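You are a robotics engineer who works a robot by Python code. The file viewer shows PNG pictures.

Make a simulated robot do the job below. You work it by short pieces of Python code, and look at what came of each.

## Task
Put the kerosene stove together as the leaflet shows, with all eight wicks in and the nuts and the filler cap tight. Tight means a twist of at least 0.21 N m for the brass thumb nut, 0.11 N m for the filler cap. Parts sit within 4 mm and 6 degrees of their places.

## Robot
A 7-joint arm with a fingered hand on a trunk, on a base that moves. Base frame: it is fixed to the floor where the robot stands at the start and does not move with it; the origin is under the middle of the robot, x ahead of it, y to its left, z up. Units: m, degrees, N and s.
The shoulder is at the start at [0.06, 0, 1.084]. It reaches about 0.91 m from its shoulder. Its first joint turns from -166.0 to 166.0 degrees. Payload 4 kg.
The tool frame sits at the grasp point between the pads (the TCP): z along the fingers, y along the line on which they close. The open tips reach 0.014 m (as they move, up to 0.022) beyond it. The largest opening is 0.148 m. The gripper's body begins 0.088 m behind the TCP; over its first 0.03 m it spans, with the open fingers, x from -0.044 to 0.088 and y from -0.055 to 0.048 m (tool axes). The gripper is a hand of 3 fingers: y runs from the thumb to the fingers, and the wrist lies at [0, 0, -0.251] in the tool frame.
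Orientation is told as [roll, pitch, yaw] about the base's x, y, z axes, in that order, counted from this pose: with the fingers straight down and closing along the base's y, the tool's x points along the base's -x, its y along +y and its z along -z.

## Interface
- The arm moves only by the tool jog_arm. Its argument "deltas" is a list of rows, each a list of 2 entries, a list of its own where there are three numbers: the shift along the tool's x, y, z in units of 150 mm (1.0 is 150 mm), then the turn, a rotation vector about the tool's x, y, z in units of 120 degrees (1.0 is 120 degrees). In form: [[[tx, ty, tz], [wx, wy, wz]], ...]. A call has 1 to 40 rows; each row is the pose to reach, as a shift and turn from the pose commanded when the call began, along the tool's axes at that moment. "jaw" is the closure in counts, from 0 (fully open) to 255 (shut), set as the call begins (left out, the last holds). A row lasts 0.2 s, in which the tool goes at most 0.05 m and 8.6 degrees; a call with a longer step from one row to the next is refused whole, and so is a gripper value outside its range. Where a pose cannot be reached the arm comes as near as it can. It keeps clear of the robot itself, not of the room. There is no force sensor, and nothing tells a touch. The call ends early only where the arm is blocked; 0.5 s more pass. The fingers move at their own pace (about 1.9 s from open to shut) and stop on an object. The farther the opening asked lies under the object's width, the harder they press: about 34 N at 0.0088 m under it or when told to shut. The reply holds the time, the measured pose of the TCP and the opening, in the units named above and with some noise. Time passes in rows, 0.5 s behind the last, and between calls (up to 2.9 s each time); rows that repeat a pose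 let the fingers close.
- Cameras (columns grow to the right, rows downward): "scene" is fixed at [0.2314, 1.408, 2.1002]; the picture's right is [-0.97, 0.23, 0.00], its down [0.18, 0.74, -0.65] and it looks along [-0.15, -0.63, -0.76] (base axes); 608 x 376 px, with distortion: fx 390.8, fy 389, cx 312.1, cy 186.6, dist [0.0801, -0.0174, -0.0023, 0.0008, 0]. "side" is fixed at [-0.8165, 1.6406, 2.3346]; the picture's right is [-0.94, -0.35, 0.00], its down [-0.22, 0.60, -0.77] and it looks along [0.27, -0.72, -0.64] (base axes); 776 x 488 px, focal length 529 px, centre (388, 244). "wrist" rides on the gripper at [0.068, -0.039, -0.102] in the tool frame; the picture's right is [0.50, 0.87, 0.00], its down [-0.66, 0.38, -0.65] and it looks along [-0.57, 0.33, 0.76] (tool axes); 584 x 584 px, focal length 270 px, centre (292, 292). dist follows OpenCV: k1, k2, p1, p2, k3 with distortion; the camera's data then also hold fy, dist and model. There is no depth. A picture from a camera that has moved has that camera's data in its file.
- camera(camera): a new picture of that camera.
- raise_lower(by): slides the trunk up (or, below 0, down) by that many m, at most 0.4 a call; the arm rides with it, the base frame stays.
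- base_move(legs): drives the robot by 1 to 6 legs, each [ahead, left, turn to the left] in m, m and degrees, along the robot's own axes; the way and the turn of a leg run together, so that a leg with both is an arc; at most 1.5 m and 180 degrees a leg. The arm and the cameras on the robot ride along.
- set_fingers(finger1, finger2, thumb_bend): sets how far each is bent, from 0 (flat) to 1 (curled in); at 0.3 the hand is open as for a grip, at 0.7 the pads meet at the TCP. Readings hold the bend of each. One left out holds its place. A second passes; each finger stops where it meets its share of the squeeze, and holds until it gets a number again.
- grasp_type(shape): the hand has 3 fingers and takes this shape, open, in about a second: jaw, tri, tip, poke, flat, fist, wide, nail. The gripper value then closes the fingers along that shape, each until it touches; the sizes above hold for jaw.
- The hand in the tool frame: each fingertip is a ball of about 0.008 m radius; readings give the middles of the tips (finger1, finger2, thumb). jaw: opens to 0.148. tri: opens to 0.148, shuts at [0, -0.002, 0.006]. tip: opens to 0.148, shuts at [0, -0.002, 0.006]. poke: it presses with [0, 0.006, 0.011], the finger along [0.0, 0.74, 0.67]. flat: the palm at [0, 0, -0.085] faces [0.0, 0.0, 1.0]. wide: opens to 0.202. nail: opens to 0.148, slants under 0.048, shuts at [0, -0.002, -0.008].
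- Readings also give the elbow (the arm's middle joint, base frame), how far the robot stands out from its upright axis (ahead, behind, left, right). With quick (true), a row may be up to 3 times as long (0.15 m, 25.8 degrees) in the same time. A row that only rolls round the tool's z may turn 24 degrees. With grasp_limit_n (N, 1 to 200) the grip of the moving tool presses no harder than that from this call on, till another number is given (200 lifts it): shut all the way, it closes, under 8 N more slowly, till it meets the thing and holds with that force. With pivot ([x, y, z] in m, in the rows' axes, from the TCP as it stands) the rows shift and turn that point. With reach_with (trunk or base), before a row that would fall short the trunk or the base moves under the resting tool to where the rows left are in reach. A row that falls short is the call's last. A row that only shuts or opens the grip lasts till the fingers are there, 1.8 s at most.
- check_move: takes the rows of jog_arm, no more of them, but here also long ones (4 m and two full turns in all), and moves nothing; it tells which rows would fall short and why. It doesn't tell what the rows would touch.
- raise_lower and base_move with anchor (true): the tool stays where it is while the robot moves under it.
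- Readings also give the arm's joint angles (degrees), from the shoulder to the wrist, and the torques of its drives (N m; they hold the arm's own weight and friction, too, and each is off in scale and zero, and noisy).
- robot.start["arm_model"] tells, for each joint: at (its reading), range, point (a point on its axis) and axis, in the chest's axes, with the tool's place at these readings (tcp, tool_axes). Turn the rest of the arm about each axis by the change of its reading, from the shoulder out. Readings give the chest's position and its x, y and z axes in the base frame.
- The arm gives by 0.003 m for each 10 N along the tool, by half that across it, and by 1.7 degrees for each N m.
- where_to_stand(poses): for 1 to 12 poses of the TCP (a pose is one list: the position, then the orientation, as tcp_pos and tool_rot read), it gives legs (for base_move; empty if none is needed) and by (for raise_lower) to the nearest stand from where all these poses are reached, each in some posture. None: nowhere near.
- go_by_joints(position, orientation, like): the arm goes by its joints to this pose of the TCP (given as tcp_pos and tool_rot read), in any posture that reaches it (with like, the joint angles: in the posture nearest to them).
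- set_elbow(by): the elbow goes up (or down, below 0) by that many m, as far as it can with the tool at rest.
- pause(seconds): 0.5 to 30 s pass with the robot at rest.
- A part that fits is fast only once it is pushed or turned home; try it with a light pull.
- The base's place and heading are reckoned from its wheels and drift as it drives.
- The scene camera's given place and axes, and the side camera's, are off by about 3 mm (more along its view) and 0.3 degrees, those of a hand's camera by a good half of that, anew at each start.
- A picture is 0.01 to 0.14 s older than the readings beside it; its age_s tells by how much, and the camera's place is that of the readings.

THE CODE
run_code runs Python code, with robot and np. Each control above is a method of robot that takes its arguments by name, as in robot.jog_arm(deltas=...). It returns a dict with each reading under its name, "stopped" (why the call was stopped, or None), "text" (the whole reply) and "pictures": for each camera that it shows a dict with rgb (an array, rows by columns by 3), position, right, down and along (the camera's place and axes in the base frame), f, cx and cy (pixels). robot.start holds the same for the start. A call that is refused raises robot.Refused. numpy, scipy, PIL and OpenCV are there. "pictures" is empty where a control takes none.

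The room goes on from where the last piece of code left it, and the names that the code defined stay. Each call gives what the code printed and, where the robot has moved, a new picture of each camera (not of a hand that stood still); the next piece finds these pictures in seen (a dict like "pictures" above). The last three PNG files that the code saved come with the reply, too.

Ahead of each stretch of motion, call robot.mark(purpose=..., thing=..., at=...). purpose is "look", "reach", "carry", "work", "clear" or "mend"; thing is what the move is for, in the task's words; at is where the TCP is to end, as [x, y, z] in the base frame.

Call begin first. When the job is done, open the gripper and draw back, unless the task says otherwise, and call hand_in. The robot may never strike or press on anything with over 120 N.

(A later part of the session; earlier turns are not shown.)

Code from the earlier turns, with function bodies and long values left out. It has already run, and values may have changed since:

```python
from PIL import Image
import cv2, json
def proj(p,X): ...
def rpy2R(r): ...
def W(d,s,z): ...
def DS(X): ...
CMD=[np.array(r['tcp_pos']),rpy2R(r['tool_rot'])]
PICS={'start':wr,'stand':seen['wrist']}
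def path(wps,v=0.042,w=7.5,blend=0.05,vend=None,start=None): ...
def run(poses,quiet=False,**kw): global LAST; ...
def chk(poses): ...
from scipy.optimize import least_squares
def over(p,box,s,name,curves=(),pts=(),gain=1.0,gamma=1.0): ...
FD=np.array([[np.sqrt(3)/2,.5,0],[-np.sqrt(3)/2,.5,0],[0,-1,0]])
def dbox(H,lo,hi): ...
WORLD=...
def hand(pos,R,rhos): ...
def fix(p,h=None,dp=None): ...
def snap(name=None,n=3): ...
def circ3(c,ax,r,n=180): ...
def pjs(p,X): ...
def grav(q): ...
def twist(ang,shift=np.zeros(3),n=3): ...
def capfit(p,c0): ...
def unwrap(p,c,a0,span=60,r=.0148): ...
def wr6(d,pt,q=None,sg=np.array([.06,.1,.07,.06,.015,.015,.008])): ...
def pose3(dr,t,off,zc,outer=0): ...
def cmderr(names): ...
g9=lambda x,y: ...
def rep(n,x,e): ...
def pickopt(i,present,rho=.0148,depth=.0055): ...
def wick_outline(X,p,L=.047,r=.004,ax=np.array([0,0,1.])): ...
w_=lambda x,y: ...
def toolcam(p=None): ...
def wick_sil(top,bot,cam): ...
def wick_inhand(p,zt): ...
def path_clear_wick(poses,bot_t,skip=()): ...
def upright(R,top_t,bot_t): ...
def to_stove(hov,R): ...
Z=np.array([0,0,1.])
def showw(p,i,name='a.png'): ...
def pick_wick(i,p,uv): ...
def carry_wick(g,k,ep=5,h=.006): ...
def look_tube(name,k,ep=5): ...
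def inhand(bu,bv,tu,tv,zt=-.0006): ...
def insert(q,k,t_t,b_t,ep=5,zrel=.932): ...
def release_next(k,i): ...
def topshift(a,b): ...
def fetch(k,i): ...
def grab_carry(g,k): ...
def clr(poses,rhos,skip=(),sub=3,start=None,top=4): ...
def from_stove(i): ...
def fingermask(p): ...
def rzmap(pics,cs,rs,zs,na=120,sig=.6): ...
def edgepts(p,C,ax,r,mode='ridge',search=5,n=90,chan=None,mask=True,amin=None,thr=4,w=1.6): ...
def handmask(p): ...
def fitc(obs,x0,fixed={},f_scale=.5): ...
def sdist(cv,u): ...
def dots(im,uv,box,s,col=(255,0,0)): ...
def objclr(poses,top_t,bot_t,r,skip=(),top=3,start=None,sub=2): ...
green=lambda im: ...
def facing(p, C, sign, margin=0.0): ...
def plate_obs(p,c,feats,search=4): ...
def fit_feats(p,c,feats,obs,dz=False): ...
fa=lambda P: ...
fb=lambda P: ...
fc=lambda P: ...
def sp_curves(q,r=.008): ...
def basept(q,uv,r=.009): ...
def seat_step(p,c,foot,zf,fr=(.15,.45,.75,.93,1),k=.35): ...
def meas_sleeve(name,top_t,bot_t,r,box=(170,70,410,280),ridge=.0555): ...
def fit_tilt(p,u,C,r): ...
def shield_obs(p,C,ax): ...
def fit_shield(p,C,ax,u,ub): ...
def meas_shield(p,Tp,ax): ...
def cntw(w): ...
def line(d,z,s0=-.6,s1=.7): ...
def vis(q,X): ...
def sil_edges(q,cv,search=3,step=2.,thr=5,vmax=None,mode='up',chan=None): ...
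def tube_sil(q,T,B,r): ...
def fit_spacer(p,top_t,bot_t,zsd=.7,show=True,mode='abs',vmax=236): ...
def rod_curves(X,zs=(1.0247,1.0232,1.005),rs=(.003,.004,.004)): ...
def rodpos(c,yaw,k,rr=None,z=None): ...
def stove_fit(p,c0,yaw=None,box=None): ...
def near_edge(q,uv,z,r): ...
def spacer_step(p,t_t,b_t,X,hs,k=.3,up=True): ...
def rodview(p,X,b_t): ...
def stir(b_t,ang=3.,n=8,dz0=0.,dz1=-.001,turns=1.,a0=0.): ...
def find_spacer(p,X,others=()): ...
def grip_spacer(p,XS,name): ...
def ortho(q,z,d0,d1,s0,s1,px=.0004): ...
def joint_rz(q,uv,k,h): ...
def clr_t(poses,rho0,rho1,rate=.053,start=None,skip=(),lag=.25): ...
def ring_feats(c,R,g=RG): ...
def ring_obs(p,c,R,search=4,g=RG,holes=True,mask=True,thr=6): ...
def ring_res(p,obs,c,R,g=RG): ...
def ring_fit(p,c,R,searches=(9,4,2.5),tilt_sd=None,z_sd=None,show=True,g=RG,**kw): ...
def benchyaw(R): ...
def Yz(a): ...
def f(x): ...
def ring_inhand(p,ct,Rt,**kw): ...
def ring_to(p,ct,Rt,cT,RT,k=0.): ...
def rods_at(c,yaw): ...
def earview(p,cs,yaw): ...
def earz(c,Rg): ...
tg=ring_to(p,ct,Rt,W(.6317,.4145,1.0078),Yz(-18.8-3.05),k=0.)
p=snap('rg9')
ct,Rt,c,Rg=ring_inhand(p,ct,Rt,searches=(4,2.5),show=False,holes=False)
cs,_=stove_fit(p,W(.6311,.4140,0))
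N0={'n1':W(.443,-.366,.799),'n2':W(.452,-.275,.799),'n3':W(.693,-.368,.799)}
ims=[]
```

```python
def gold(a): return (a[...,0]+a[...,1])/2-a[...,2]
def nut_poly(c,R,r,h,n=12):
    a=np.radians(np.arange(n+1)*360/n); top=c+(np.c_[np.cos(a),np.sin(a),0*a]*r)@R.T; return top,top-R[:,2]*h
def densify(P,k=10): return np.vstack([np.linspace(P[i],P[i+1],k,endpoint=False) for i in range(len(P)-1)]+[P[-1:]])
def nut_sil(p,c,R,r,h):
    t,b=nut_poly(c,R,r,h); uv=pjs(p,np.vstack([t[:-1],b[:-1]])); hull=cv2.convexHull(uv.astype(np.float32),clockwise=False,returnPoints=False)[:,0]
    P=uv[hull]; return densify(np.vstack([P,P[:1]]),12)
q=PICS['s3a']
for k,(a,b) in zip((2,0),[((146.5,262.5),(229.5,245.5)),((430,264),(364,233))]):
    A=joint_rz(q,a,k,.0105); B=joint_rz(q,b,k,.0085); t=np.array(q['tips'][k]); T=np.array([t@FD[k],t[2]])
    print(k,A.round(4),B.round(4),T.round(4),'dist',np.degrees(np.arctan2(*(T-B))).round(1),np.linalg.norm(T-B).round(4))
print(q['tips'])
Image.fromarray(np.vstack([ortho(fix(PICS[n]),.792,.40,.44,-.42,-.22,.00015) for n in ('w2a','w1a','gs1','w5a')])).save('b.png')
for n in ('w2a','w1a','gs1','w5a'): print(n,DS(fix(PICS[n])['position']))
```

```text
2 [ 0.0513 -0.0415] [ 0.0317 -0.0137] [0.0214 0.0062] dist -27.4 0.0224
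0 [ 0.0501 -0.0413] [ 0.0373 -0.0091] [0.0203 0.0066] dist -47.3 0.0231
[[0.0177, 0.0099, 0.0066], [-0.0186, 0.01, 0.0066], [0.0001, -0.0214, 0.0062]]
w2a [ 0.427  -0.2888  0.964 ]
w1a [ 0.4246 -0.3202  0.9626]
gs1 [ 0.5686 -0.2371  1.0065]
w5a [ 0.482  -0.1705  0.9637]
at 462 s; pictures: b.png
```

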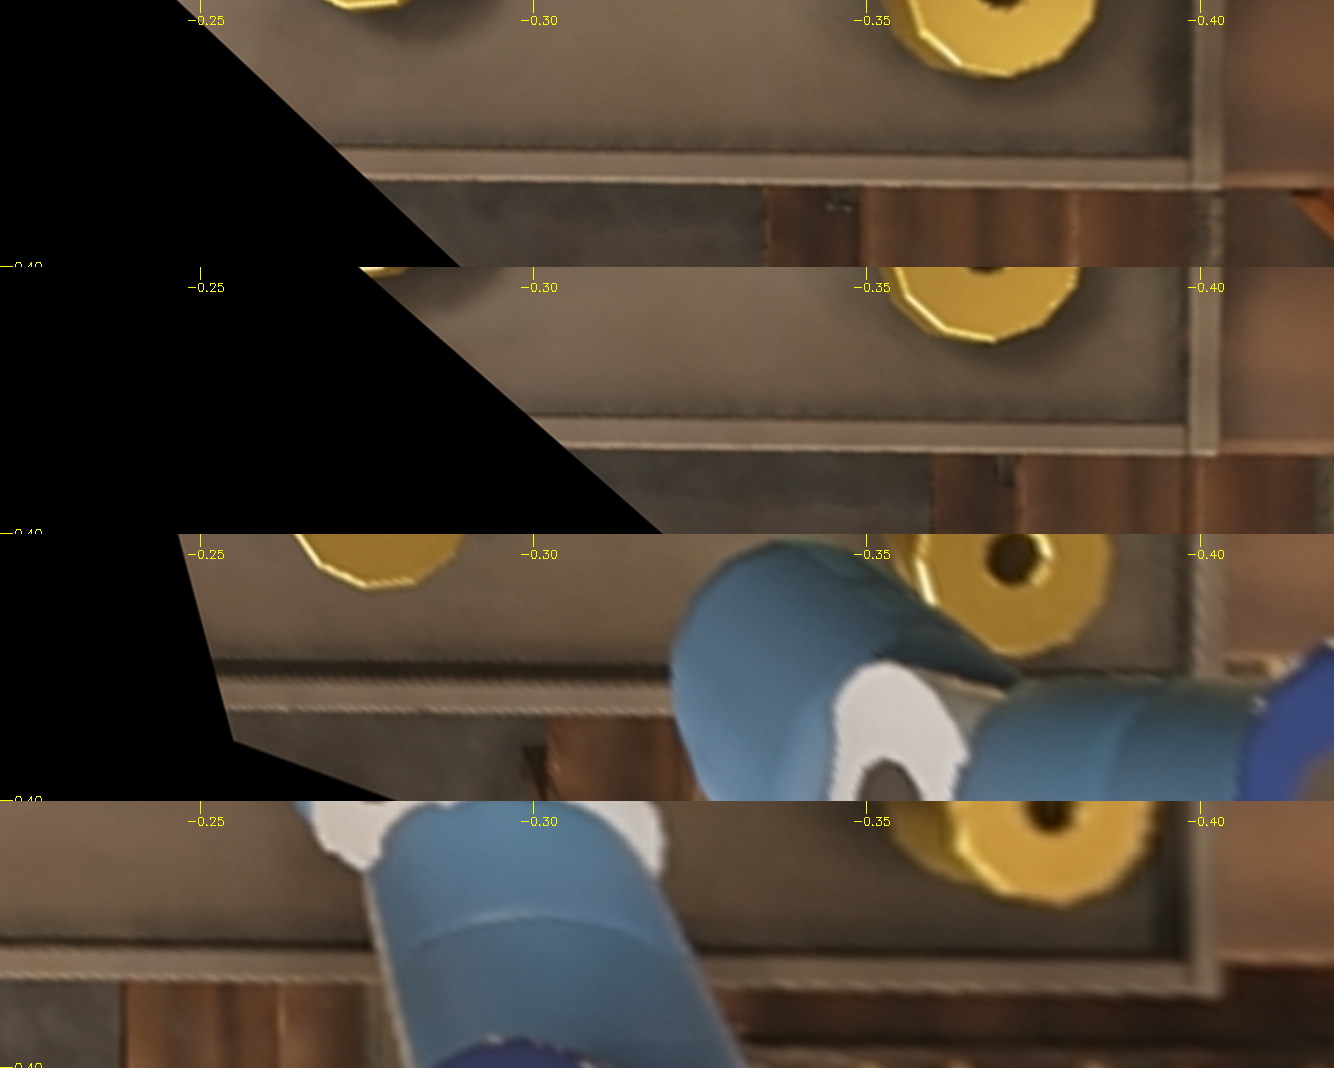

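```python
NR,NH=.0145,.011
def nut_obs(p,c,R,r=None,h=None,search=3,vmax=None,thr=6,chan=gold):
    r=r or NR; h=h or NH
    return sil_edges(p,nut_sil(p,c,R,r,h),search=search,step=1.5,thr=thr,vmax=vmax,mode='down',chan=chan)
def nut_find(ps,c,free_dims=False,zsd=.6,yaw=None,show=True):
    best=None
    for y0 in ((0,10,20) if yaw is None else (yaw,)):
        x=np.r_[c*1000,y0,NR*1000,NH*1000]
        for se in (6,3,2):
            obs=[nut_obs(p,x[:3]/1000,Yz(x[3]),x[4]/1000,x[5]/1000,se) for p in ps]
            def f(x):
                r=[sdist(nut_sil(p,x[:3]/1000,Yz(x[3]),x[4]/1000,x[5]/1000),o) for p,o in zip(ps,obs) if len(o)]
                w=.3 if free_dims else 100
                return np.r_[np.concatenate(r),(x[2]-x[5]-787)/zsd,(x[4]-NR*1000)*w,(x[5]-NH*1000)*w]
            s=least_squares(f,x,loss='cauchy',f_scale=.4 if se<5 else 1.); x=s.x
        sc=s.cost/len(s.fun)
        if best is None or sc<best[0]: best=(sc,x,obs)
    sc,x,obs=best; print('nut',DS(x[:3]/1000).round(4),'yaw',round(x[3]%30,1),'r,h',x[4:].round(2),'cost',round(sc,3),[len(o) for o in obs])
    if show:
        ims=[]
        for p,o in zip(ps,obs):
            u=pjs(p,x[None,:3]/1000)[0].astype(int); bx=(u[0]-55,u[1]-55,u[0]+55,u[1]+55); im=over(p,bx,5,None)
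            cv2.polylines(im,[np.round(((nut_sil(p,x[:3]/1000,Yz(x[3]),x[4]/1000,x[5]/1000)-bx[:2])*5-.5)*16).astype(np.int32)],False,(255,0,0),1,cv2.LINE_AA,4); dots(im,o,bx,5,(0,0,255)); ims.append(im)
        Image.fromarray(np.hstack(ims)).save('a.png')
    return x[:3]/1000,x[3]
nut_find([fix(PICS[n]) for n in ('w1a','w2a','w5a')],W(.4428,-.3675,.798),True,show=False)
nut_find([fix(PICS[n]) for n in ('knob3','knob2')],W(.4523,-.275,.798),True,show=False)
nut_find([fix(PICS[n]) for n in ('s3a','s3b')],W(.693,-.368,.798),True,show=False)
nut_find([fix(PICS[n]) for n in ('w3b','w2a','w4a')],W(.4523,-.275,.798),True)
def dbox(H,lo,hi):
    P=DS(H[:,:3]); d=np.maximum(np.maximum(np.array(lo)-P,P-np.array(hi)),0); return (np.linalg.norm(d,axis=1)-H[:,3]).min()
BOX={'rack':([.4727,-.389,.78],[.498,-.138,.8157]),'rimF':([.412,-.41,.78],[.417,.04,.7915]),'rimR':([.412,-.403,.78],[.81,-.398,.7915])}
for name,(d,s) in (('n1',(.4428,-.3675)),('n2',(.4523,-.275))):
    out=[]
    for yaw in range(-180,180,4):
        for o in np.arange(-.004,.012,.001):
            R=rpy2R([0,0,yaw]); P=W(d-o,s,.8025); N=W(d,s,0)
            for rho in np.arange(.024,.036,.0005):
                tips=np.array([P+R@(FD[k]*rho) for k in range(3)]); gap=np.linalg.norm((tips-N)[:,:2],axis=1).min()-.0225
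                if gap>=.0025: break
            H=hand(P,R,round(float(rho),4)); cl={k:dbox(H,*v) for k,v in BOX.items()}
            out.append((min(cl.values()),yaw,o,rho,cl))
    for o in np.arange(-.004,.012,.002):
        b=max([x for x in out if abs(x[2]-o)<1e-6],key=lambda x:x[0]); print(name,'o',round(o,3),'yaw',b[1],'rho',round(b[3],4),{k:round(float(v),4) for k,v in b[4].items()})
```

```text
nut [ 0.4424 -0.365   0.8031] yaw 15.5 r,h [13.81  9.81] cost 0.03 [113, 96, 62]
Traceback (most recent call last):
  File "code235", line 27, in <module>
    nut_find([fix(PICS[n]) for n in ('knob3','knob2')],W(.4523,-.275,.798),True,show=False)
    ~~~~~~~~^^^^^^^^^^^^^^^^^^^^^^^^^^^^^^^^^^^^^^^^^^^^^^^^^^^^^^^^^^^^^^^^^^^^^^^^^^^^^^^
  File "code235", line 10, in nut_find
    obs=[nut_obs(p,x[:3]/1000,Yz(x[3]),x[4]/1000,x[5]/1000,se) for p in ps]
         ~~~~~~~^^^^^^^^^^^^^^^^^^^^^^^^^^^^^^^^^^^^^^^^^^^^^^
  File "code235", line 4, in nut_obs
    return sil_edges(p,nut_sil(p,c,R,r,h),search=search,step=1.5,thr=thr,vmax=vmax,mode='down',chan=chan)
  File "code173", line 10, in sil_edges
    v=gf(map_coordinates(q['rgbf'].mean(2) if chan is None else chan(q['rgbf']),[P[...,1],P[...,0]],order=3,mode='nearest'),4,axis=1)
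                                                                     ~^^^^^^^^
KeyError: 'rgbf'
at 462 s; pictures: none, as the robot has not moved
```

```python
for n,q in PICS.items():
    if 'rgbf' not in q: q['rgbf']=q['rgb'].astype(float)
def nut_find(ps,c,free_dims=False,zsd=.6,yaw=None,show=True,zb=787.):
    best=None
    for y0 in ((0,10,20) if yaw is None else (yaw,)):
        x=np.r_[c*1000,y0,NR*1000,NH*1000]
        for se in (6,3,2):
            obs=[nut_obs(p,x[:3]/1000,Yz(x[3]),x[4]/1000,x[5]/1000,se) for p in ps]; fs=.4 if se<5 else 1.
            def f(x):
                r=np.concatenate([sdist(nut_sil(p,x[:3]/1000,Yz(x[3]),x[4]/1000,x[5]/1000),o) for p,o in zip(ps,obs) if len(o)])
                r=np.sign(r)*fs*np.sqrt(np.log1p((r/fs)**2))
                w=.3 if free_dims else 100
                return np.r_[r,(x[2]-x[5]-zb)/zsd,(x[4]-NR*1000)*w,(x[5]-NH*1000)*w]
            s=least_squares(f,x); x=s.x
        sc=s.cost/len(s.fun)
        if best is None or sc<best[0]: best=(sc,x,obs)
    sc,x,obs=best; print('nut',DS(x[:3]/1000).round(4),'yaw',round(x[3]%30,1),'r,h',x[4:].round(2),'cost',round(sc,3),[len(o) for o in obs])
    if show:
        ims=[]
        for p,o in zip(ps,obs):
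            u=pjs(p,x[None,:3]/1000)[0].astype(int); bx=(u[0]-55,u[1]-55,u[0]+55,u[1]+55); im=over(p,bx,5,None)
            cv2.polylines(im,[np.round(((nut_sil(p,x[:3]/1000,Yz(x[3]),x[4]/1000,x[5]/1000)-bx[:2])*5-.5)*16).astype(np.int32)],False,(255,0,0),1,cv2.LINE_AA,4); dots(im,o,bx,5,(0,0,255)); ims.append(im)
        Image.fromarray(np.hstack(ims)).save('a.png')
    return x[:3]/1000,x[3]
for nm,X in (('w1a',W(.4428,-.3675,.798)),('w2a',W(.4428,-.3675,.798)),('s3b',W(.693,-.368,.798)),('w3b',W(.4523,-.275,.798)),('w2a',W(.4523,-.275,.798)),('os2',W(.693,-.368,.798)),('gs2',W(.693,-.368,.798))):
    nut_find([fix(PICS[nm])],X,True,zsd=.01,show=False)
nut_find([fix(PICS['knob3'])],W(.4523,-.275,.798),True,zsd=.01)
def dbox(H,lo,hi):
    P=DS(H[:,:3]); d=np.maximum(np.maximum(np.array(lo)-P,P-np.array(hi)),0); return (np.linalg.norm(d,axis=1)-H[:,3]).min()
BOX={'rack':([.4727,-.389,.78],[.498,-.138,.8157]),'rimF':([.412,-.41,.78],[.417,.04,.7915]),'rimR':([.412,-.403,.78],[.81,-.398,.7915])}
for name,(d,s) in (('n1',(.4428,-.3675)),('n2',(.4523,-.275))):
    out=[]
    for yaw in range(-180,180,4):
        for o in np.arange(-.004,.012,.002):
            R=rpy2R([0,0,yaw]); P=W(d-o,s,.8025); N=W(d,s,0)
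            for rho in np.arange(.024,.036,.0005):
                tips=np.array([P+R@(FD[k]*rho) for k in range(3)]); gap=np.linalg.norm((tips-N)[:,:2],axis=1).min()-.0225
                if gap>=.0025: break
            H=hand(P,R,round(float(rho),4)); cl={k:dbox(H,*v) for k,v in BOX.items()}
            out.append((min(cl.values()),yaw,o,rho,cl))
    for o in np.arange(-.004,.012,.002):
        b=max([x for x in out if abs(x[2]-o)<1e-6],key=lambda x:x[0]); print(name,'o',round(o,3),'yaw',b[1],'rho',round(b[3],4),{k:round(float(v),4) for k,v in b[4].items()})
```

```text
nut [ 0.4432 -0.3667  0.7966] yaw 15.4 r,h [14.39  9.64] cost 0.024 [113]
nut [ 0.443  -0.3681  0.797 ] yaw 15.0 r,h [14.39  9.96] cost 0.009 [96]
nut [ 0.6996 -0.3753  0.7975] yaw 9.0 r,h [14.1  10.54] cost 0.014 [71]
nut [ 0.4523 -0.2769  0.7931] yaw 1.8 r,h [14.85  6.07] cost 0.032 [120]
nut [ 0.4533 -0.2743  0.7947] yaw 1.8 r,h [14.58  7.66] cost 0.015 [137]
Traceback (most recent call last):
  File "code236", line 26, in <module>
    nut_find([fix(PICS[nm])],X,True,zsd=.01,show=False)
    ~~~~~~~~^^^^^^^^^^^^^^^^^^^^^^^^^^^^^^^^^^^^^^^^^^^
  File "code236", line 14, in nut_find
    s=least_squares(f,x); x=s.x
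  File "code236", line 10, in f
    r=np.concatenate([sdist(nut_sil(p,x[:3]/1000,Yz(x[3]),x[4]/1000,x[5]/1000),o) for p,o in zip(ps,obs) if len(o)])
ValueError: need at least one array to concatenate
at 462 s; pictures: none, as the robot has not moved
```

```python
nut_find([fix(PICS['knob3'])],W(.4523,-.275,.798),True,zsd=.01)
nut_find([fix(PICS['w5a'])],W(.4428,-.3675,.798),True,zsd=.01,show=False)
def dbox(H,lo,hi):
    P=DS(H[:,:3]); d=np.maximum(np.maximum(np.array(lo)-P,P-np.array(hi)),0); return (np.linalg.norm(d,axis=1)-H[:,3]).min()
BOX={'rack':([.4727,-.389,.78],[.498,-.138,.8157]),'rimF':([.412,-.41,.78],[.417,.04,.7915]),'rimR':([.412,-.403,.78],[.81,-.398,.7915])}
def pick_search(d,s,os_,yaws=range(-180,180,4),g=.0025):
    out=[]
    for yaw in yaws:
        for o in os_:
            R=rpy2R([0,0,yaw]); P=W(d-o,s,.8025); N=W(d,s,0)
            for rho in np.arange(.024,.036,.0005):
                tips=np.array([P+R@(FD[k]*rho) for k in range(3)]); gap=np.linalg.norm((tips-N)[:,:2],axis=1).min()-.0224
                if gap>=g: break
            H=hand(P,R,round(float(rho),4)); cl={k:dbox(H,*v) for k,v in BOX.items()}
            out.append((min(cl.values()),yaw,o,rho,cl))
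    for o in os_:
        for b in sorted([x for x in out if abs(x[2]-o)<1e-6],key=lambda x:-x[0])[:2]: print('o',round(o,3),'yaw',b[1],'rho',round(b[3],4),{k:round(float(v),4) for k,v in b[4].items()})
print('n1'); pick_search(.443,-.3675,np.arange(-.004,.005,.002))
print('n2'); pick_search(.4525,-.275,np.arange(.002,.012,.002))
```

```text
nut [ 0.4552 -0.2815  0.7972] yaw 1.9 r,h [14.78 10.21] cost 0.022 [88]
nut [ 0.4407 -0.3717  0.7973] yaw 15.6 r,h [14.36 10.27] cost 0.009 [62]
n1
o -0.004 yaw 20 rho 0.029 {'rack': -0.0029, 'rimF': -0.0033, 'rimR': 0.0008}
o -0.004 yaw 140 rho 0.029 {'rack': -0.0025, 'rimF': -0.0033, 'rimR': 0.0008}
o -0.002 yaw -100 rho 0.027 {'rack': -0.0014, 'rimF': -0.0033, 'rimR': 0.0021}
o -0.002 yaw 20 rho 0.027 {'rack': -0.002, 'rimF': -0.0033, 'rimR': 0.0022}
o 0.0 yaw -96 rho 0.025 {'rack': -0.0028, 'rimF': -0.0032, 'rimR': 0.0041}
o 0.0 yaw 24 rho 0.025 {'rack': -0.0026, 'rimF': -0.0032, 'rimR': 0.0047}
o 0.002 yaw -112 rho 0.026 {'rack': -0.0019, 'rimF': -0.0035, 'rimR': 0.0003}
o 0.002 yaw -108 rho 0.026 {'rack': 0.0006, 'rimF': -0.0035, 'rimR': 0.0011}
o 0.004 yaw -116 rho 0.0275 {'rack': -0.003, 'rimF': -0.0035, 'rimR': -0.0013}
o 0.004 yaw 4 rho 0.0275 {'rack': -0.003, 'rimF': -0.0035, 'rimR': -0.0013}
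n2
o 0.002 yaw 128 rho 0.026 {'rack': -0.0069, 'rimF': 0.0005, 'rimR': 0.0784}
o 0.002 yaw 16 rho 0.026 {'rack': -0.0077, 'rimF': 0.0005, 'rimR': 0.0839}
o 0.004 yaw 128 rho 0.027 {'rack': -0.0055, 'rimF': -0.0017, 'rimR': 0.0777}
o 0.004 yaw 16 rho 0.027 {'rack': -0.0061, 'rimF': -0.0017, 'rimR': 0.0836}
o 0.006 yaw 128 rho 0.028 {'rack': -0.0039, 'rimF': -0.0033, 'rimR': 0.077}
o 0.006 yaw 16 rho 0.028 {'rack': -0.0046, 'rimF': -0.0033, 'rimR': 0.0833}
o 0.008 yaw 128 rho 0.0285 {'rack': -0.0023, 'rimF': -0.0035, 'rimR': 0.0766}
o 0.008 yaw 16 rho 0.029 {'rack': -0.0032, 'rimF': -0.0035, 'rimR': 0.083}
o 0.01 yaw 12 rho 0.0285 {'rack': -0.0018, 'rimF': -0.0035, 'rimR': 0.0815}
o 0.01 yaw 132 rho 0.0285 {'rack': -0.0029, 'rimF': -0.0035, 'rimR': 0.0781}
at 462 s; pictures: a.png
```

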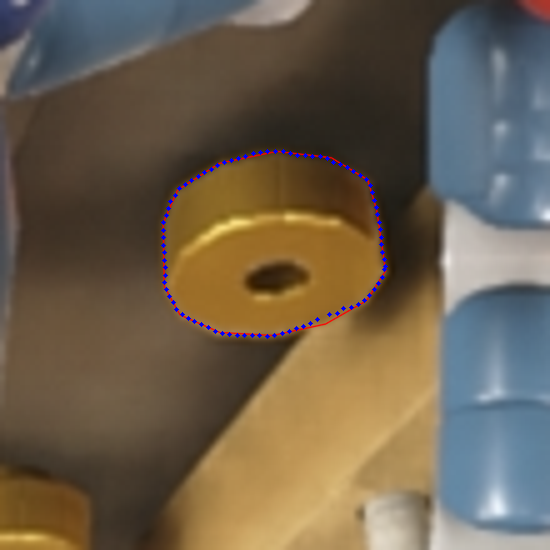

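```python
NR,NH=.0141,.010
nut_find([fix(PICS[n]) for n in ('w1a','w2a','w3b','w4a','w6a','w8b','w8a','knob3')],W(.4523,-.275,.801),True,zsd=100,show=False,yaw=1.8)
nut_find([fix(PICS[n]) for n in ('w1a','w2a','w3a','w5a','w6a','w8b','knob1')],W(.4428,-.366,.801),True,zsd=100,show=False,yaw=15.4)
nut_find([fix(PICS[n]) for n in ('gs1','gs2','s2a','s2b','cap1')],W(.693,-.368,.801),True,zsd=100,show=False,yaw=9)
q=fix(PICS['s2h']); a=over(q,(420,10,584,140),7,None)[::-1,::-1]; Image.fromarray(np.ascontiguousarray(a)).save('a.png')
ims=[]
for n,T in (('cap4',W(.693,-.368,.797)),('knob4',W(.443,-.366,.797)),('knob4',W(.452,-.275,.797))):
    q=fix(PICS[n]); u=proj(q,T)[0].astype(int); ims.append(over(q,(u[0]-45,u[1]-45,u[0]+45,u[1]+45),6,None,gamma=.55))
Image.fromarray(np.hstack(ims)).save('b.png')
```

```text
nut [ 0.452 -0.275  0.803] yaw 1.7 r,h [13.86 10.32] cost 0.061 [107, 140, 121, 101, 79, 63, 38, 83]
nut [ 0.4424 -0.3651  0.8029] yaw 15.9 r,h [13.83  9.89] cost 0.062 [113, 96, 52, 62, 74, 50, 56]
nut [ 0.6953 -0.3677  0.8063] yaw 8.7 r,h [13.68  9.55] cost 0.072 [0, 0, 72, 80, 32]
at 462 s; pictures: a.png, b.png
```

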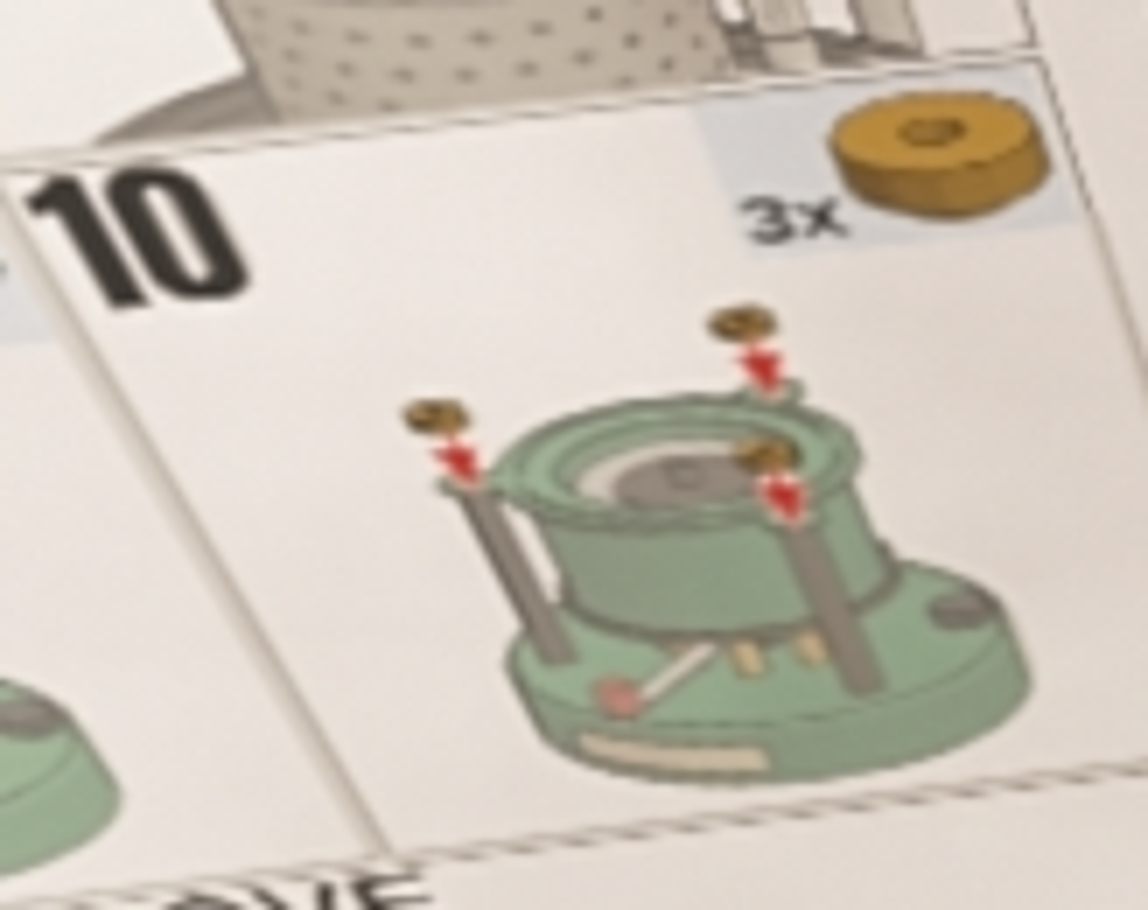

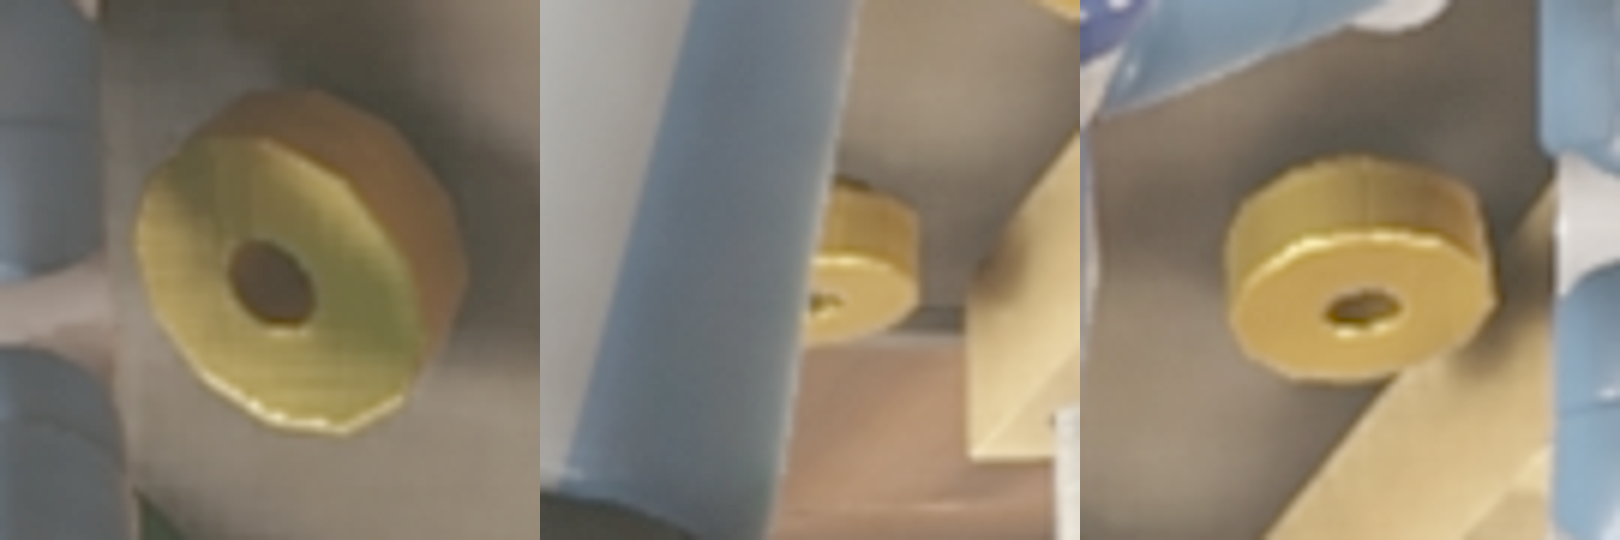

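```python
NR,NH=.01385,.010
def pick_search(d,s,os_,yaws=range(-180,180,4),g=.0025,z=.8075):
    out=[]
    for yaw in yaws:
        for o in os_:
            R=rpy2R([0,0,yaw]); P=W(d-o,s,z); N=W(d,s,0)
            for rho in np.arange(.023,.036,.0005):
                tips=np.array([P+R@(FD[k]*rho) for k in range(3)]); gap=np.linalg.norm((tips-N)[:,:2],axis=1).min()-.0218
                if gap>=g: break
            H=hand(P,R,round(float(rho),4)); cl={k:dbox(H,*v) for k,v in BOX.items()}
            out.append((cl['rack'],yaw,o,rho,cl))
    for o in os_:
        for b in sorted([x for x in out if abs(x[2]-o)<1e-6],key=lambda x:-x[0])[:5]: print('o',round(o,3),'yaw',b[1],'rho',round(b[3],4),{k:round(float(v),4) for k,v in b[4].items()})
print('n1'); pick_search(.4424,-.3651,[0.])
print('n2'); pick_search(.452,-.275,np.arange(.0,.009,.002))
# bead size on the ring
p=fix(PICS['rg1']); cR=W(.6904,-.0632,.8026)
Image.fromarray(over(p,(110,20,470,350),4,None,curves=[circ3(cR+[0,0,.004],Z,.0725),circ3(cR+[0,0,.004],Z,.0765),circ3(cR,Z,.0725)])).save('a.png')
```

```text
n1
o 0.0 yaw 132 rho 0.0245 {'rack': 0.0037, 'rimF': 0.0015, 'rimR': 0.007}
o 0.0 yaw 128 rho 0.0245 {'rack': 0.0029, 'rimF': 0.0015, 'rimR': 0.0064}
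o 0.0 yaw 16 rho 0.0245 {'rack': 0.0026, 'rimF': 0.0015, 'rimR': 0.0078}
o 0.0 yaw 124 rho 0.0245 {'rack': 0.0012, 'rimF': 0.0016, 'rimR': 0.0059}
o 0.0 yaw -104 rho 0.0245 {'rack': 0.0011, 'rimF': 0.0016, 'rimR': 0.0077}
n2
o 0.0 yaw 128 rho 0.0245 {'rack': -0.0064, 'rimF': 0.006, 'rimR': 0.0811}
o 0.0 yaw 16 rho 0.0245 {'rack': -0.0069, 'rimF': 0.0061, 'rimR': 0.0871}
o 0.0 yaw 12 rho 0.0245 {'rack': -0.0076, 'rimF': 0.006, 'rimR': 0.0856}
o 0.0 yaw 124 rho 0.0245 {'rack': -0.0078, 'rimF': 0.0061, 'rimR': 0.0799}
o 0.0 yaw 20 rho 0.0245 {'rack': -0.0084, 'rimF': 0.0062, 'rimR': 0.0889}
o 0.002 yaw 128 rho 0.0255 {'rack': -0.0052, 'rimF': 0.004, 'rimR': 0.0803}
o 0.002 yaw 16 rho 0.0255 {'rack': -0.0055, 'rimF': 0.0041, 'rimR': 0.0867}
o 0.002 yaw 12 rho 0.0255 {'rack': -0.0063, 'rimF': 0.004, 'rimR': 0.0851}
o 0.002 yaw 124 rho 0.0255 {'rack': -0.0065, 'rimF': 0.0041, 'rimR': 0.0792}
o 0.002 yaw -108 rho 0.0255 {'rack': -0.007, 'rimF': 0.004, 'rimR': 0.0817}
o 0.004 yaw 128 rho 0.0265 {'rack': -0.0038, 'rimF': 0.0025, 'rimR': 0.0796}
o 0.004 yaw 16 rho 0.0265 {'rack': -0.004, 'rimF': 0.0025, 'rimR': 0.0863}
o 0.004 yaw 12 rho 0.0265 {'rack': -0.0051, 'rimF': 0.0025, 'rimR': 0.0847}
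o 0.004 yaw 124 rho 0.027 {'rack': -0.0053, 'rimF': 0.0024, 'rimR': 0.0781}
o 0.004 yaw -108 rho 0.0265 {'rack': -0.0059, 'rimF': 0.0025, 'rimR': 0.0809}
o 0.006 yaw 128 rho 0.0275 {'rack': -0.0023, 'rimF': 0.0016, 'rimR': 0.0789}
o 0.006 yaw 16 rho 0.0275 {'rack': -0.0025, 'rimF': 0.0016, 'rimR': 0.086}
o 0.006 yaw 12 rho 0.027 {'rack': -0.0035, 'rimF': 0.0017, 'rimR': 0.0845}
o 0.006 yaw 124 rho 0.0275 {'rack': -0.0036, 'rimF': 0.0016, 'rimR': 0.0777}
o 0.006 yaw -108 rho 0.027 {'rack': -0.0044, 'rimF': 0.0017, 'rimR': 0.0806}
o 0.008 yaw 128 rho 0.028 {'rack': -0.0006, 'rimF': 0.0015, 'rimR': 0.0785}
o 0.008 yaw 16 rho 0.028 {'rack': -0.0008, 'rimF': 0.0015, 'rimR': 0.0858}
o 0.008 yaw 12 rho 0.0275 {'rack': -0.0019, 'rimF': 0.0015, 'rimR': 0.0844}
o 0.008 yaw 124 rho 0.0285 {'rack': -0.0022, 'rimF': 0.0015, 'rimR': 0.0769}
o 0.008 yaw -108 rho 0.0275 {'rack': -0.0028, 'rimF': 0.0015, 'rimR': 0.0802}
at 462 s; pictures: a.png
```

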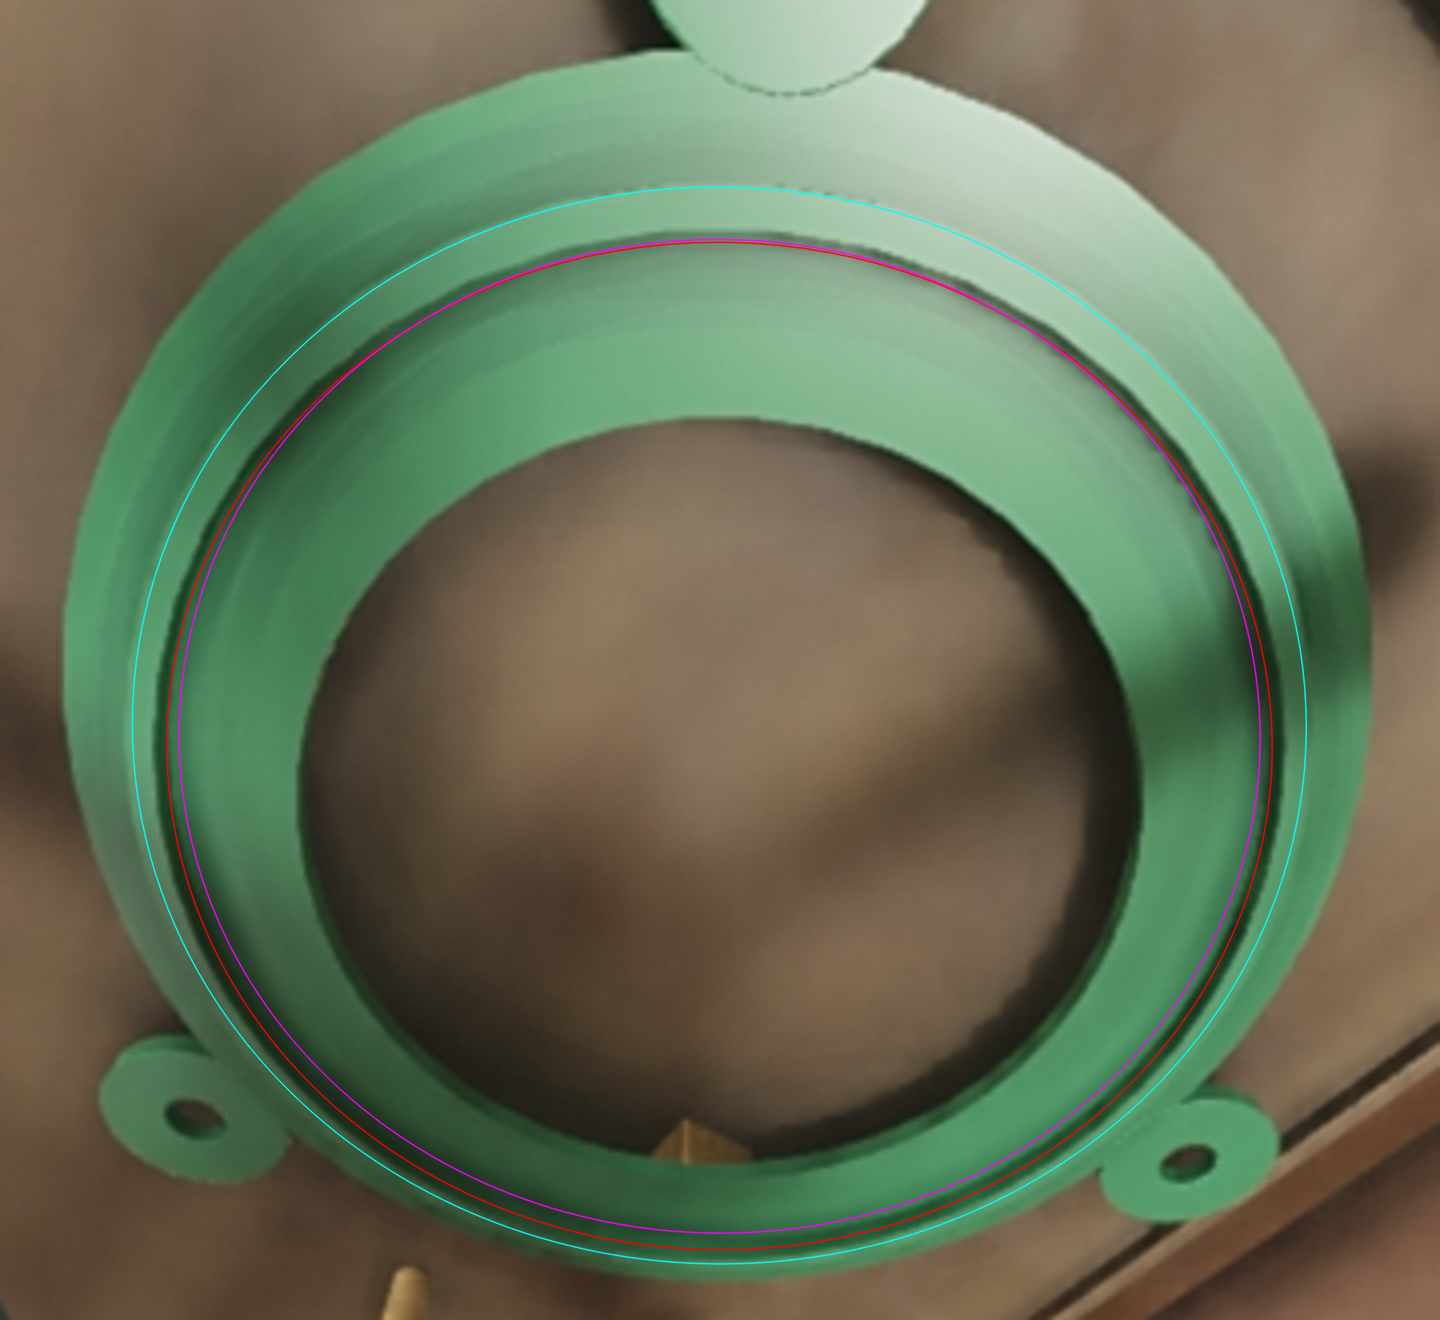

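```python
CS=W(.6320,.4143,0)
WORLD['ring']=(CS,.0765,1.003,1.0122); WORLD['flange']=(CS,.086,1.003,1.0075)
for k,nm in enumerate('ABC'):
    X=rods_at(CS,-3.05)[k]; WORLD['ear'+nm]=(X,.0151,1.003,1.0075); print(nm,DS(X),DS(WORLD['rod'+nm][0]),WORLD['rod'+nm][1:])
    WORLD['rod'+nm]=(X,)+tuple(WORLD['rod'+nm][1:])
P0,R0=CMD[0].copy(),CMD[1].copy()
N1=W(.4424,-.3651,.803); Rn=rpy2R([0,0,132]); hov=N1+[0,0,.032]-np.array([.002,-.001,0])
psA=path([(P0+[0,0,.05],R0)],v=.035)
psB=path([(W(.61,.30,1.075),rpy2R([0,0,-125])),(W(.50,-.15,.98),rpy2R([0,0,-200])),(hov+[0,0,.06],Rn),(hov,Rn)],v=.047,w=8.2,blend=.07,start=psA[-1])
clr(psA,.101); clr_t(psB,.101,.0245,start=psA[-1]); print(len(psB)); chk(psA+psB)
```

```text
A [0.7298 0.4091 0.    ] [0.7284 0.4073 1.0263] (0.004, 0.84, np.float64(1.0262842761120057))
B [0.5876 0.5016 0.    ] [0.5866 0.5004 1.0263] (0.004, 0.84, np.float64(1.0262842761120057))
C [0.5786 0.3322 0.    ] [0.5768 0.331  1.0263] (0.004, 0.84, np.float64(1.0262842761120057))
clear [('flange', -0.0013), ('ring', 0.0021), ('shield', 0.0104), ('outer', 0.0297)]
clear [('ring', 0.0347), ('rodC', 0.0358), ('flange', 0.0389), ('shield', 0.0476)]
21
every row is in reach
fingertips at the last pose, as now bent (base frame): [[0.322, -0.576, 0.832], [0.221, -0.463, 0.829], [0.372, -0.427, 0.835]]
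at 462 s; pictures: scene, wrist, side
```

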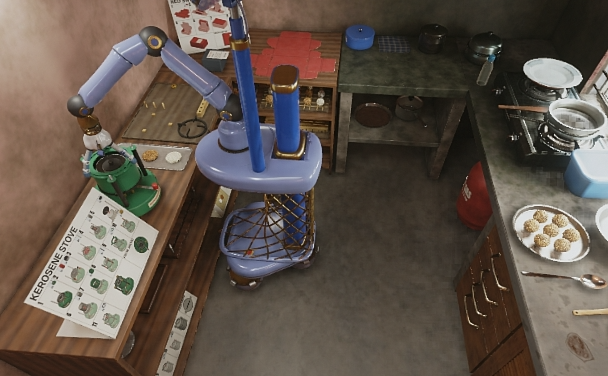

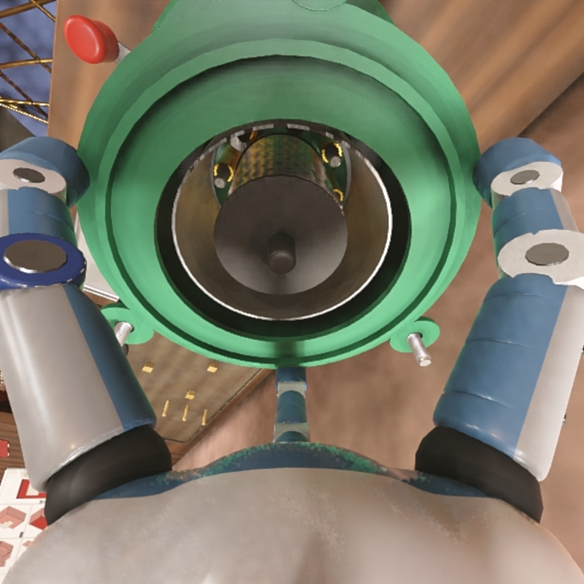

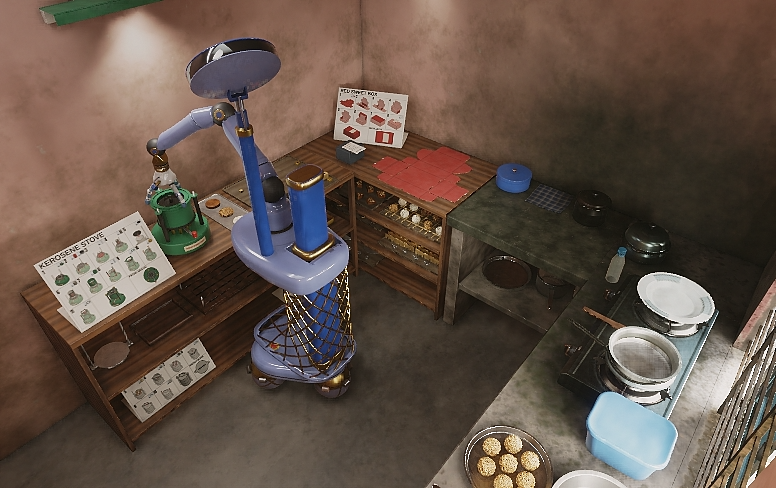

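```python
robot.mark(purpose='clear',thing='top ring',at=[float(v) for v in psA[-1][0]])
run([(P0,R0)],jaw=cntw(.186),quiet=True); run(psA,quiet=True)
pA=snap('rg10'); c,Rg,obs=ring_fit(pA,c,Yz(-18.8-3.05),searches=(4,2.5),holes=False); print(DS(c),benchyaw(Rg),np.degrees(DS(Rg[:,2]))); earz(c,Rg); _=stove_fit(pA,CS)
robot.mark(purpose='reach',thing='brass thumb nut',at=[float(v) for v in N1+[0,0,.0045]])
run(psB,jaw=cntw(.034))
p=snap('n1a'); print(p['tips'])
import shutil; shutil.copy('a.png','b.png')
X1,y1=nut_find([p],N1,zb=793.,zsd=.5,yaw=15.9)
```

```text
res 0.11 {'o': 100, 'i': 25, 'e0': 20, 'e2': 20}
[0.6318 0.4141 1.0072] -3.084455531801506 [-0.0773 -0.0777 57.2957]
ear z [1.0073, 1.0072, 1.007]
sleeve rim [0.6315 0.414  0.9931] 0.47 154
t 469.8 stopped None tcp [0.3025, -0.4903, 0.8335] ds [ 0.4444 -0.3667  0.8335] rot [0.0, 0.0, 132.1] w 0.0348 bend [0.61, 0.61, 0.61]
   q [68.1, 69.4, 4.4, 51.8, -4.9, 58.8, 55.0] tau [0.11, -21.92, 0.77, -5.76, -0.01, -0.1, 0.0] err_mm [ 3.4 -3.1 -1.5] trunk [-0.572, 0.018]
[[0.0212, 0.0116, 0.006], [-0.0212, 0.013, 0.0063], [0.0004, -0.0249, 0.0061]]
nut [ 0.4422 -0.3647  0.803 ] yaw 13.4 r,h [13.85 10.  ] cost 0.046 [89]
at 470 s; pictures: scene, wrist, side, b.png, a.png
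```

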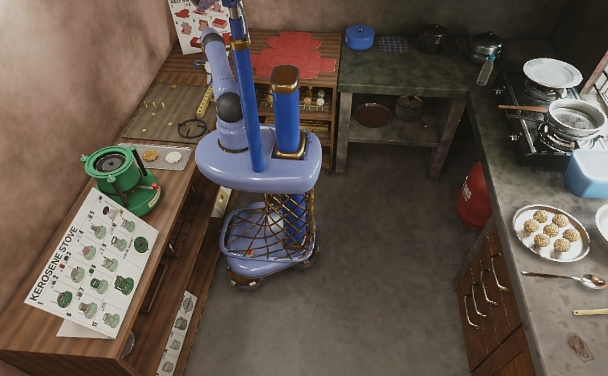

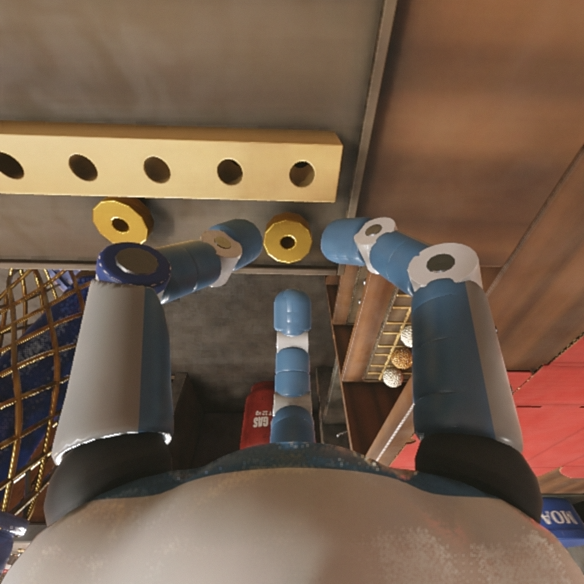

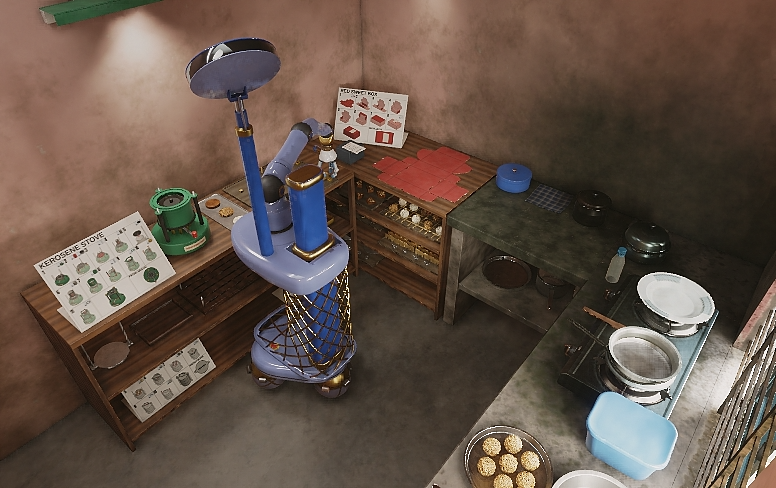

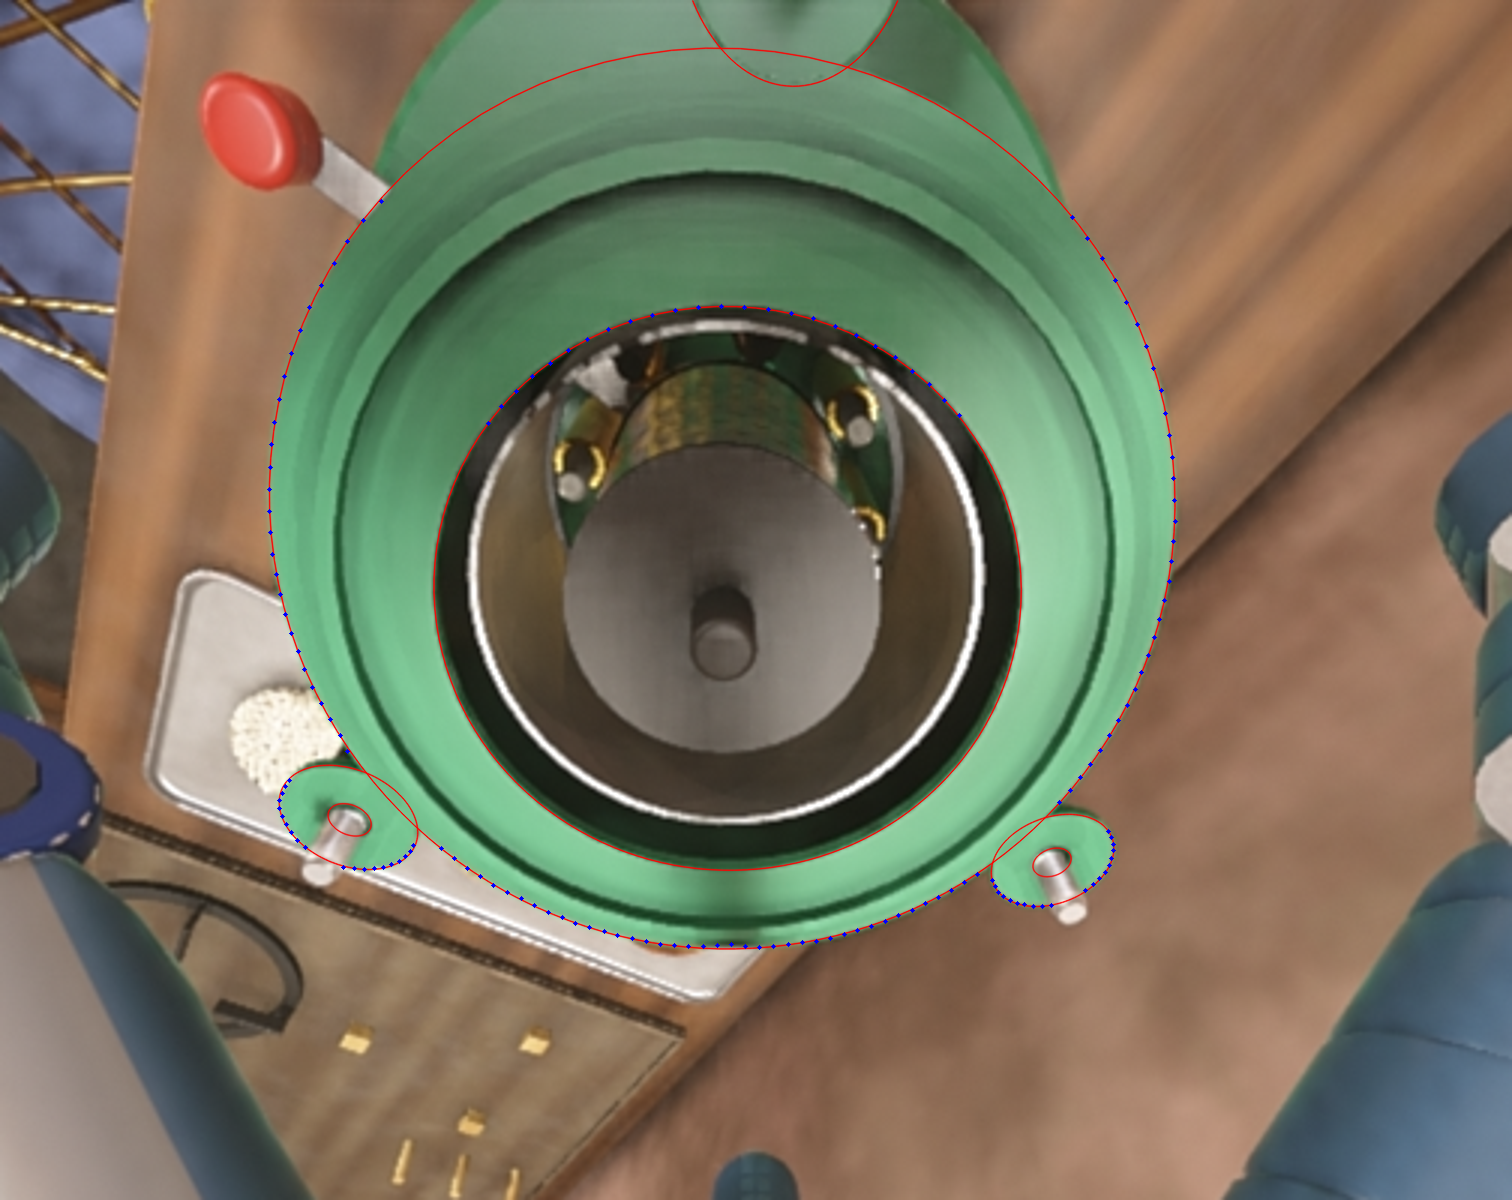

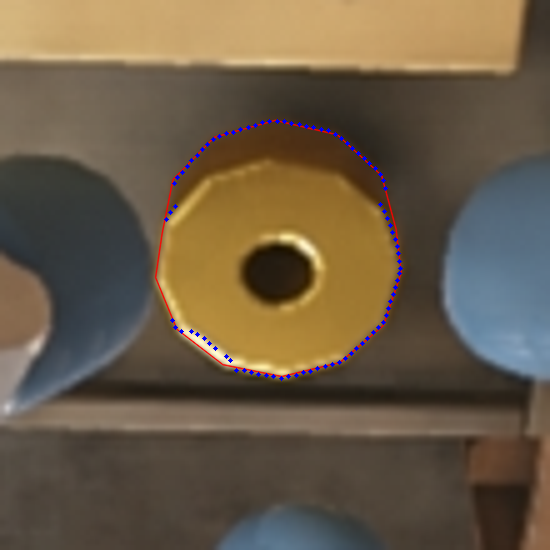

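```python
R=CMD[1]; err=p['tcp']-CMD[0]; print(err,DS(p['tcp']))
g=np.r_[X1[:2],.8072]-R@np.array([0,.0006,0])-err*[.85,.85,.5]
ps=path([(g+[0,0,.012],R),(g,R)],v=.012); run(ps)
p=snap('n1b'); X1b,_=nut_find([p],X1,zb=793.,zsd=.5,yaw=y1); print('in hand',(p['R'].T@(X1b-p['tcp'])*1000).round(1))
```

```text
[ 0.0034 -0.003  -0.0011] [ 0.4444 -0.3665  0.8339]
t 471.0 stopped None tcp [0.3019, -0.4875, 0.8063] ds [ 0.4429 -0.3642  0.8063] rot [0.0, 0.0, 132.2] w 0.0349 bend [0.61, 0.61, 0.61]
   q [68.1, 72.1, 4.1, 51.6, -4.8, 56.3, 54.9] tau [-0.24, -21.18, 0.64, -5.02, 0.05, -0.1, 0.03] err_mm [ 3.3 -2.7 -1.4] trunk [-0.572, 0.018]
nut [ 0.4426 -0.3648  0.8029] yaw 15.7 r,h [13.85 10.  ] cost 0.038 [86]
in hand [-0.   0.2  3.1]
at 471 s; pictures: scene, wrist, side, a.png
```

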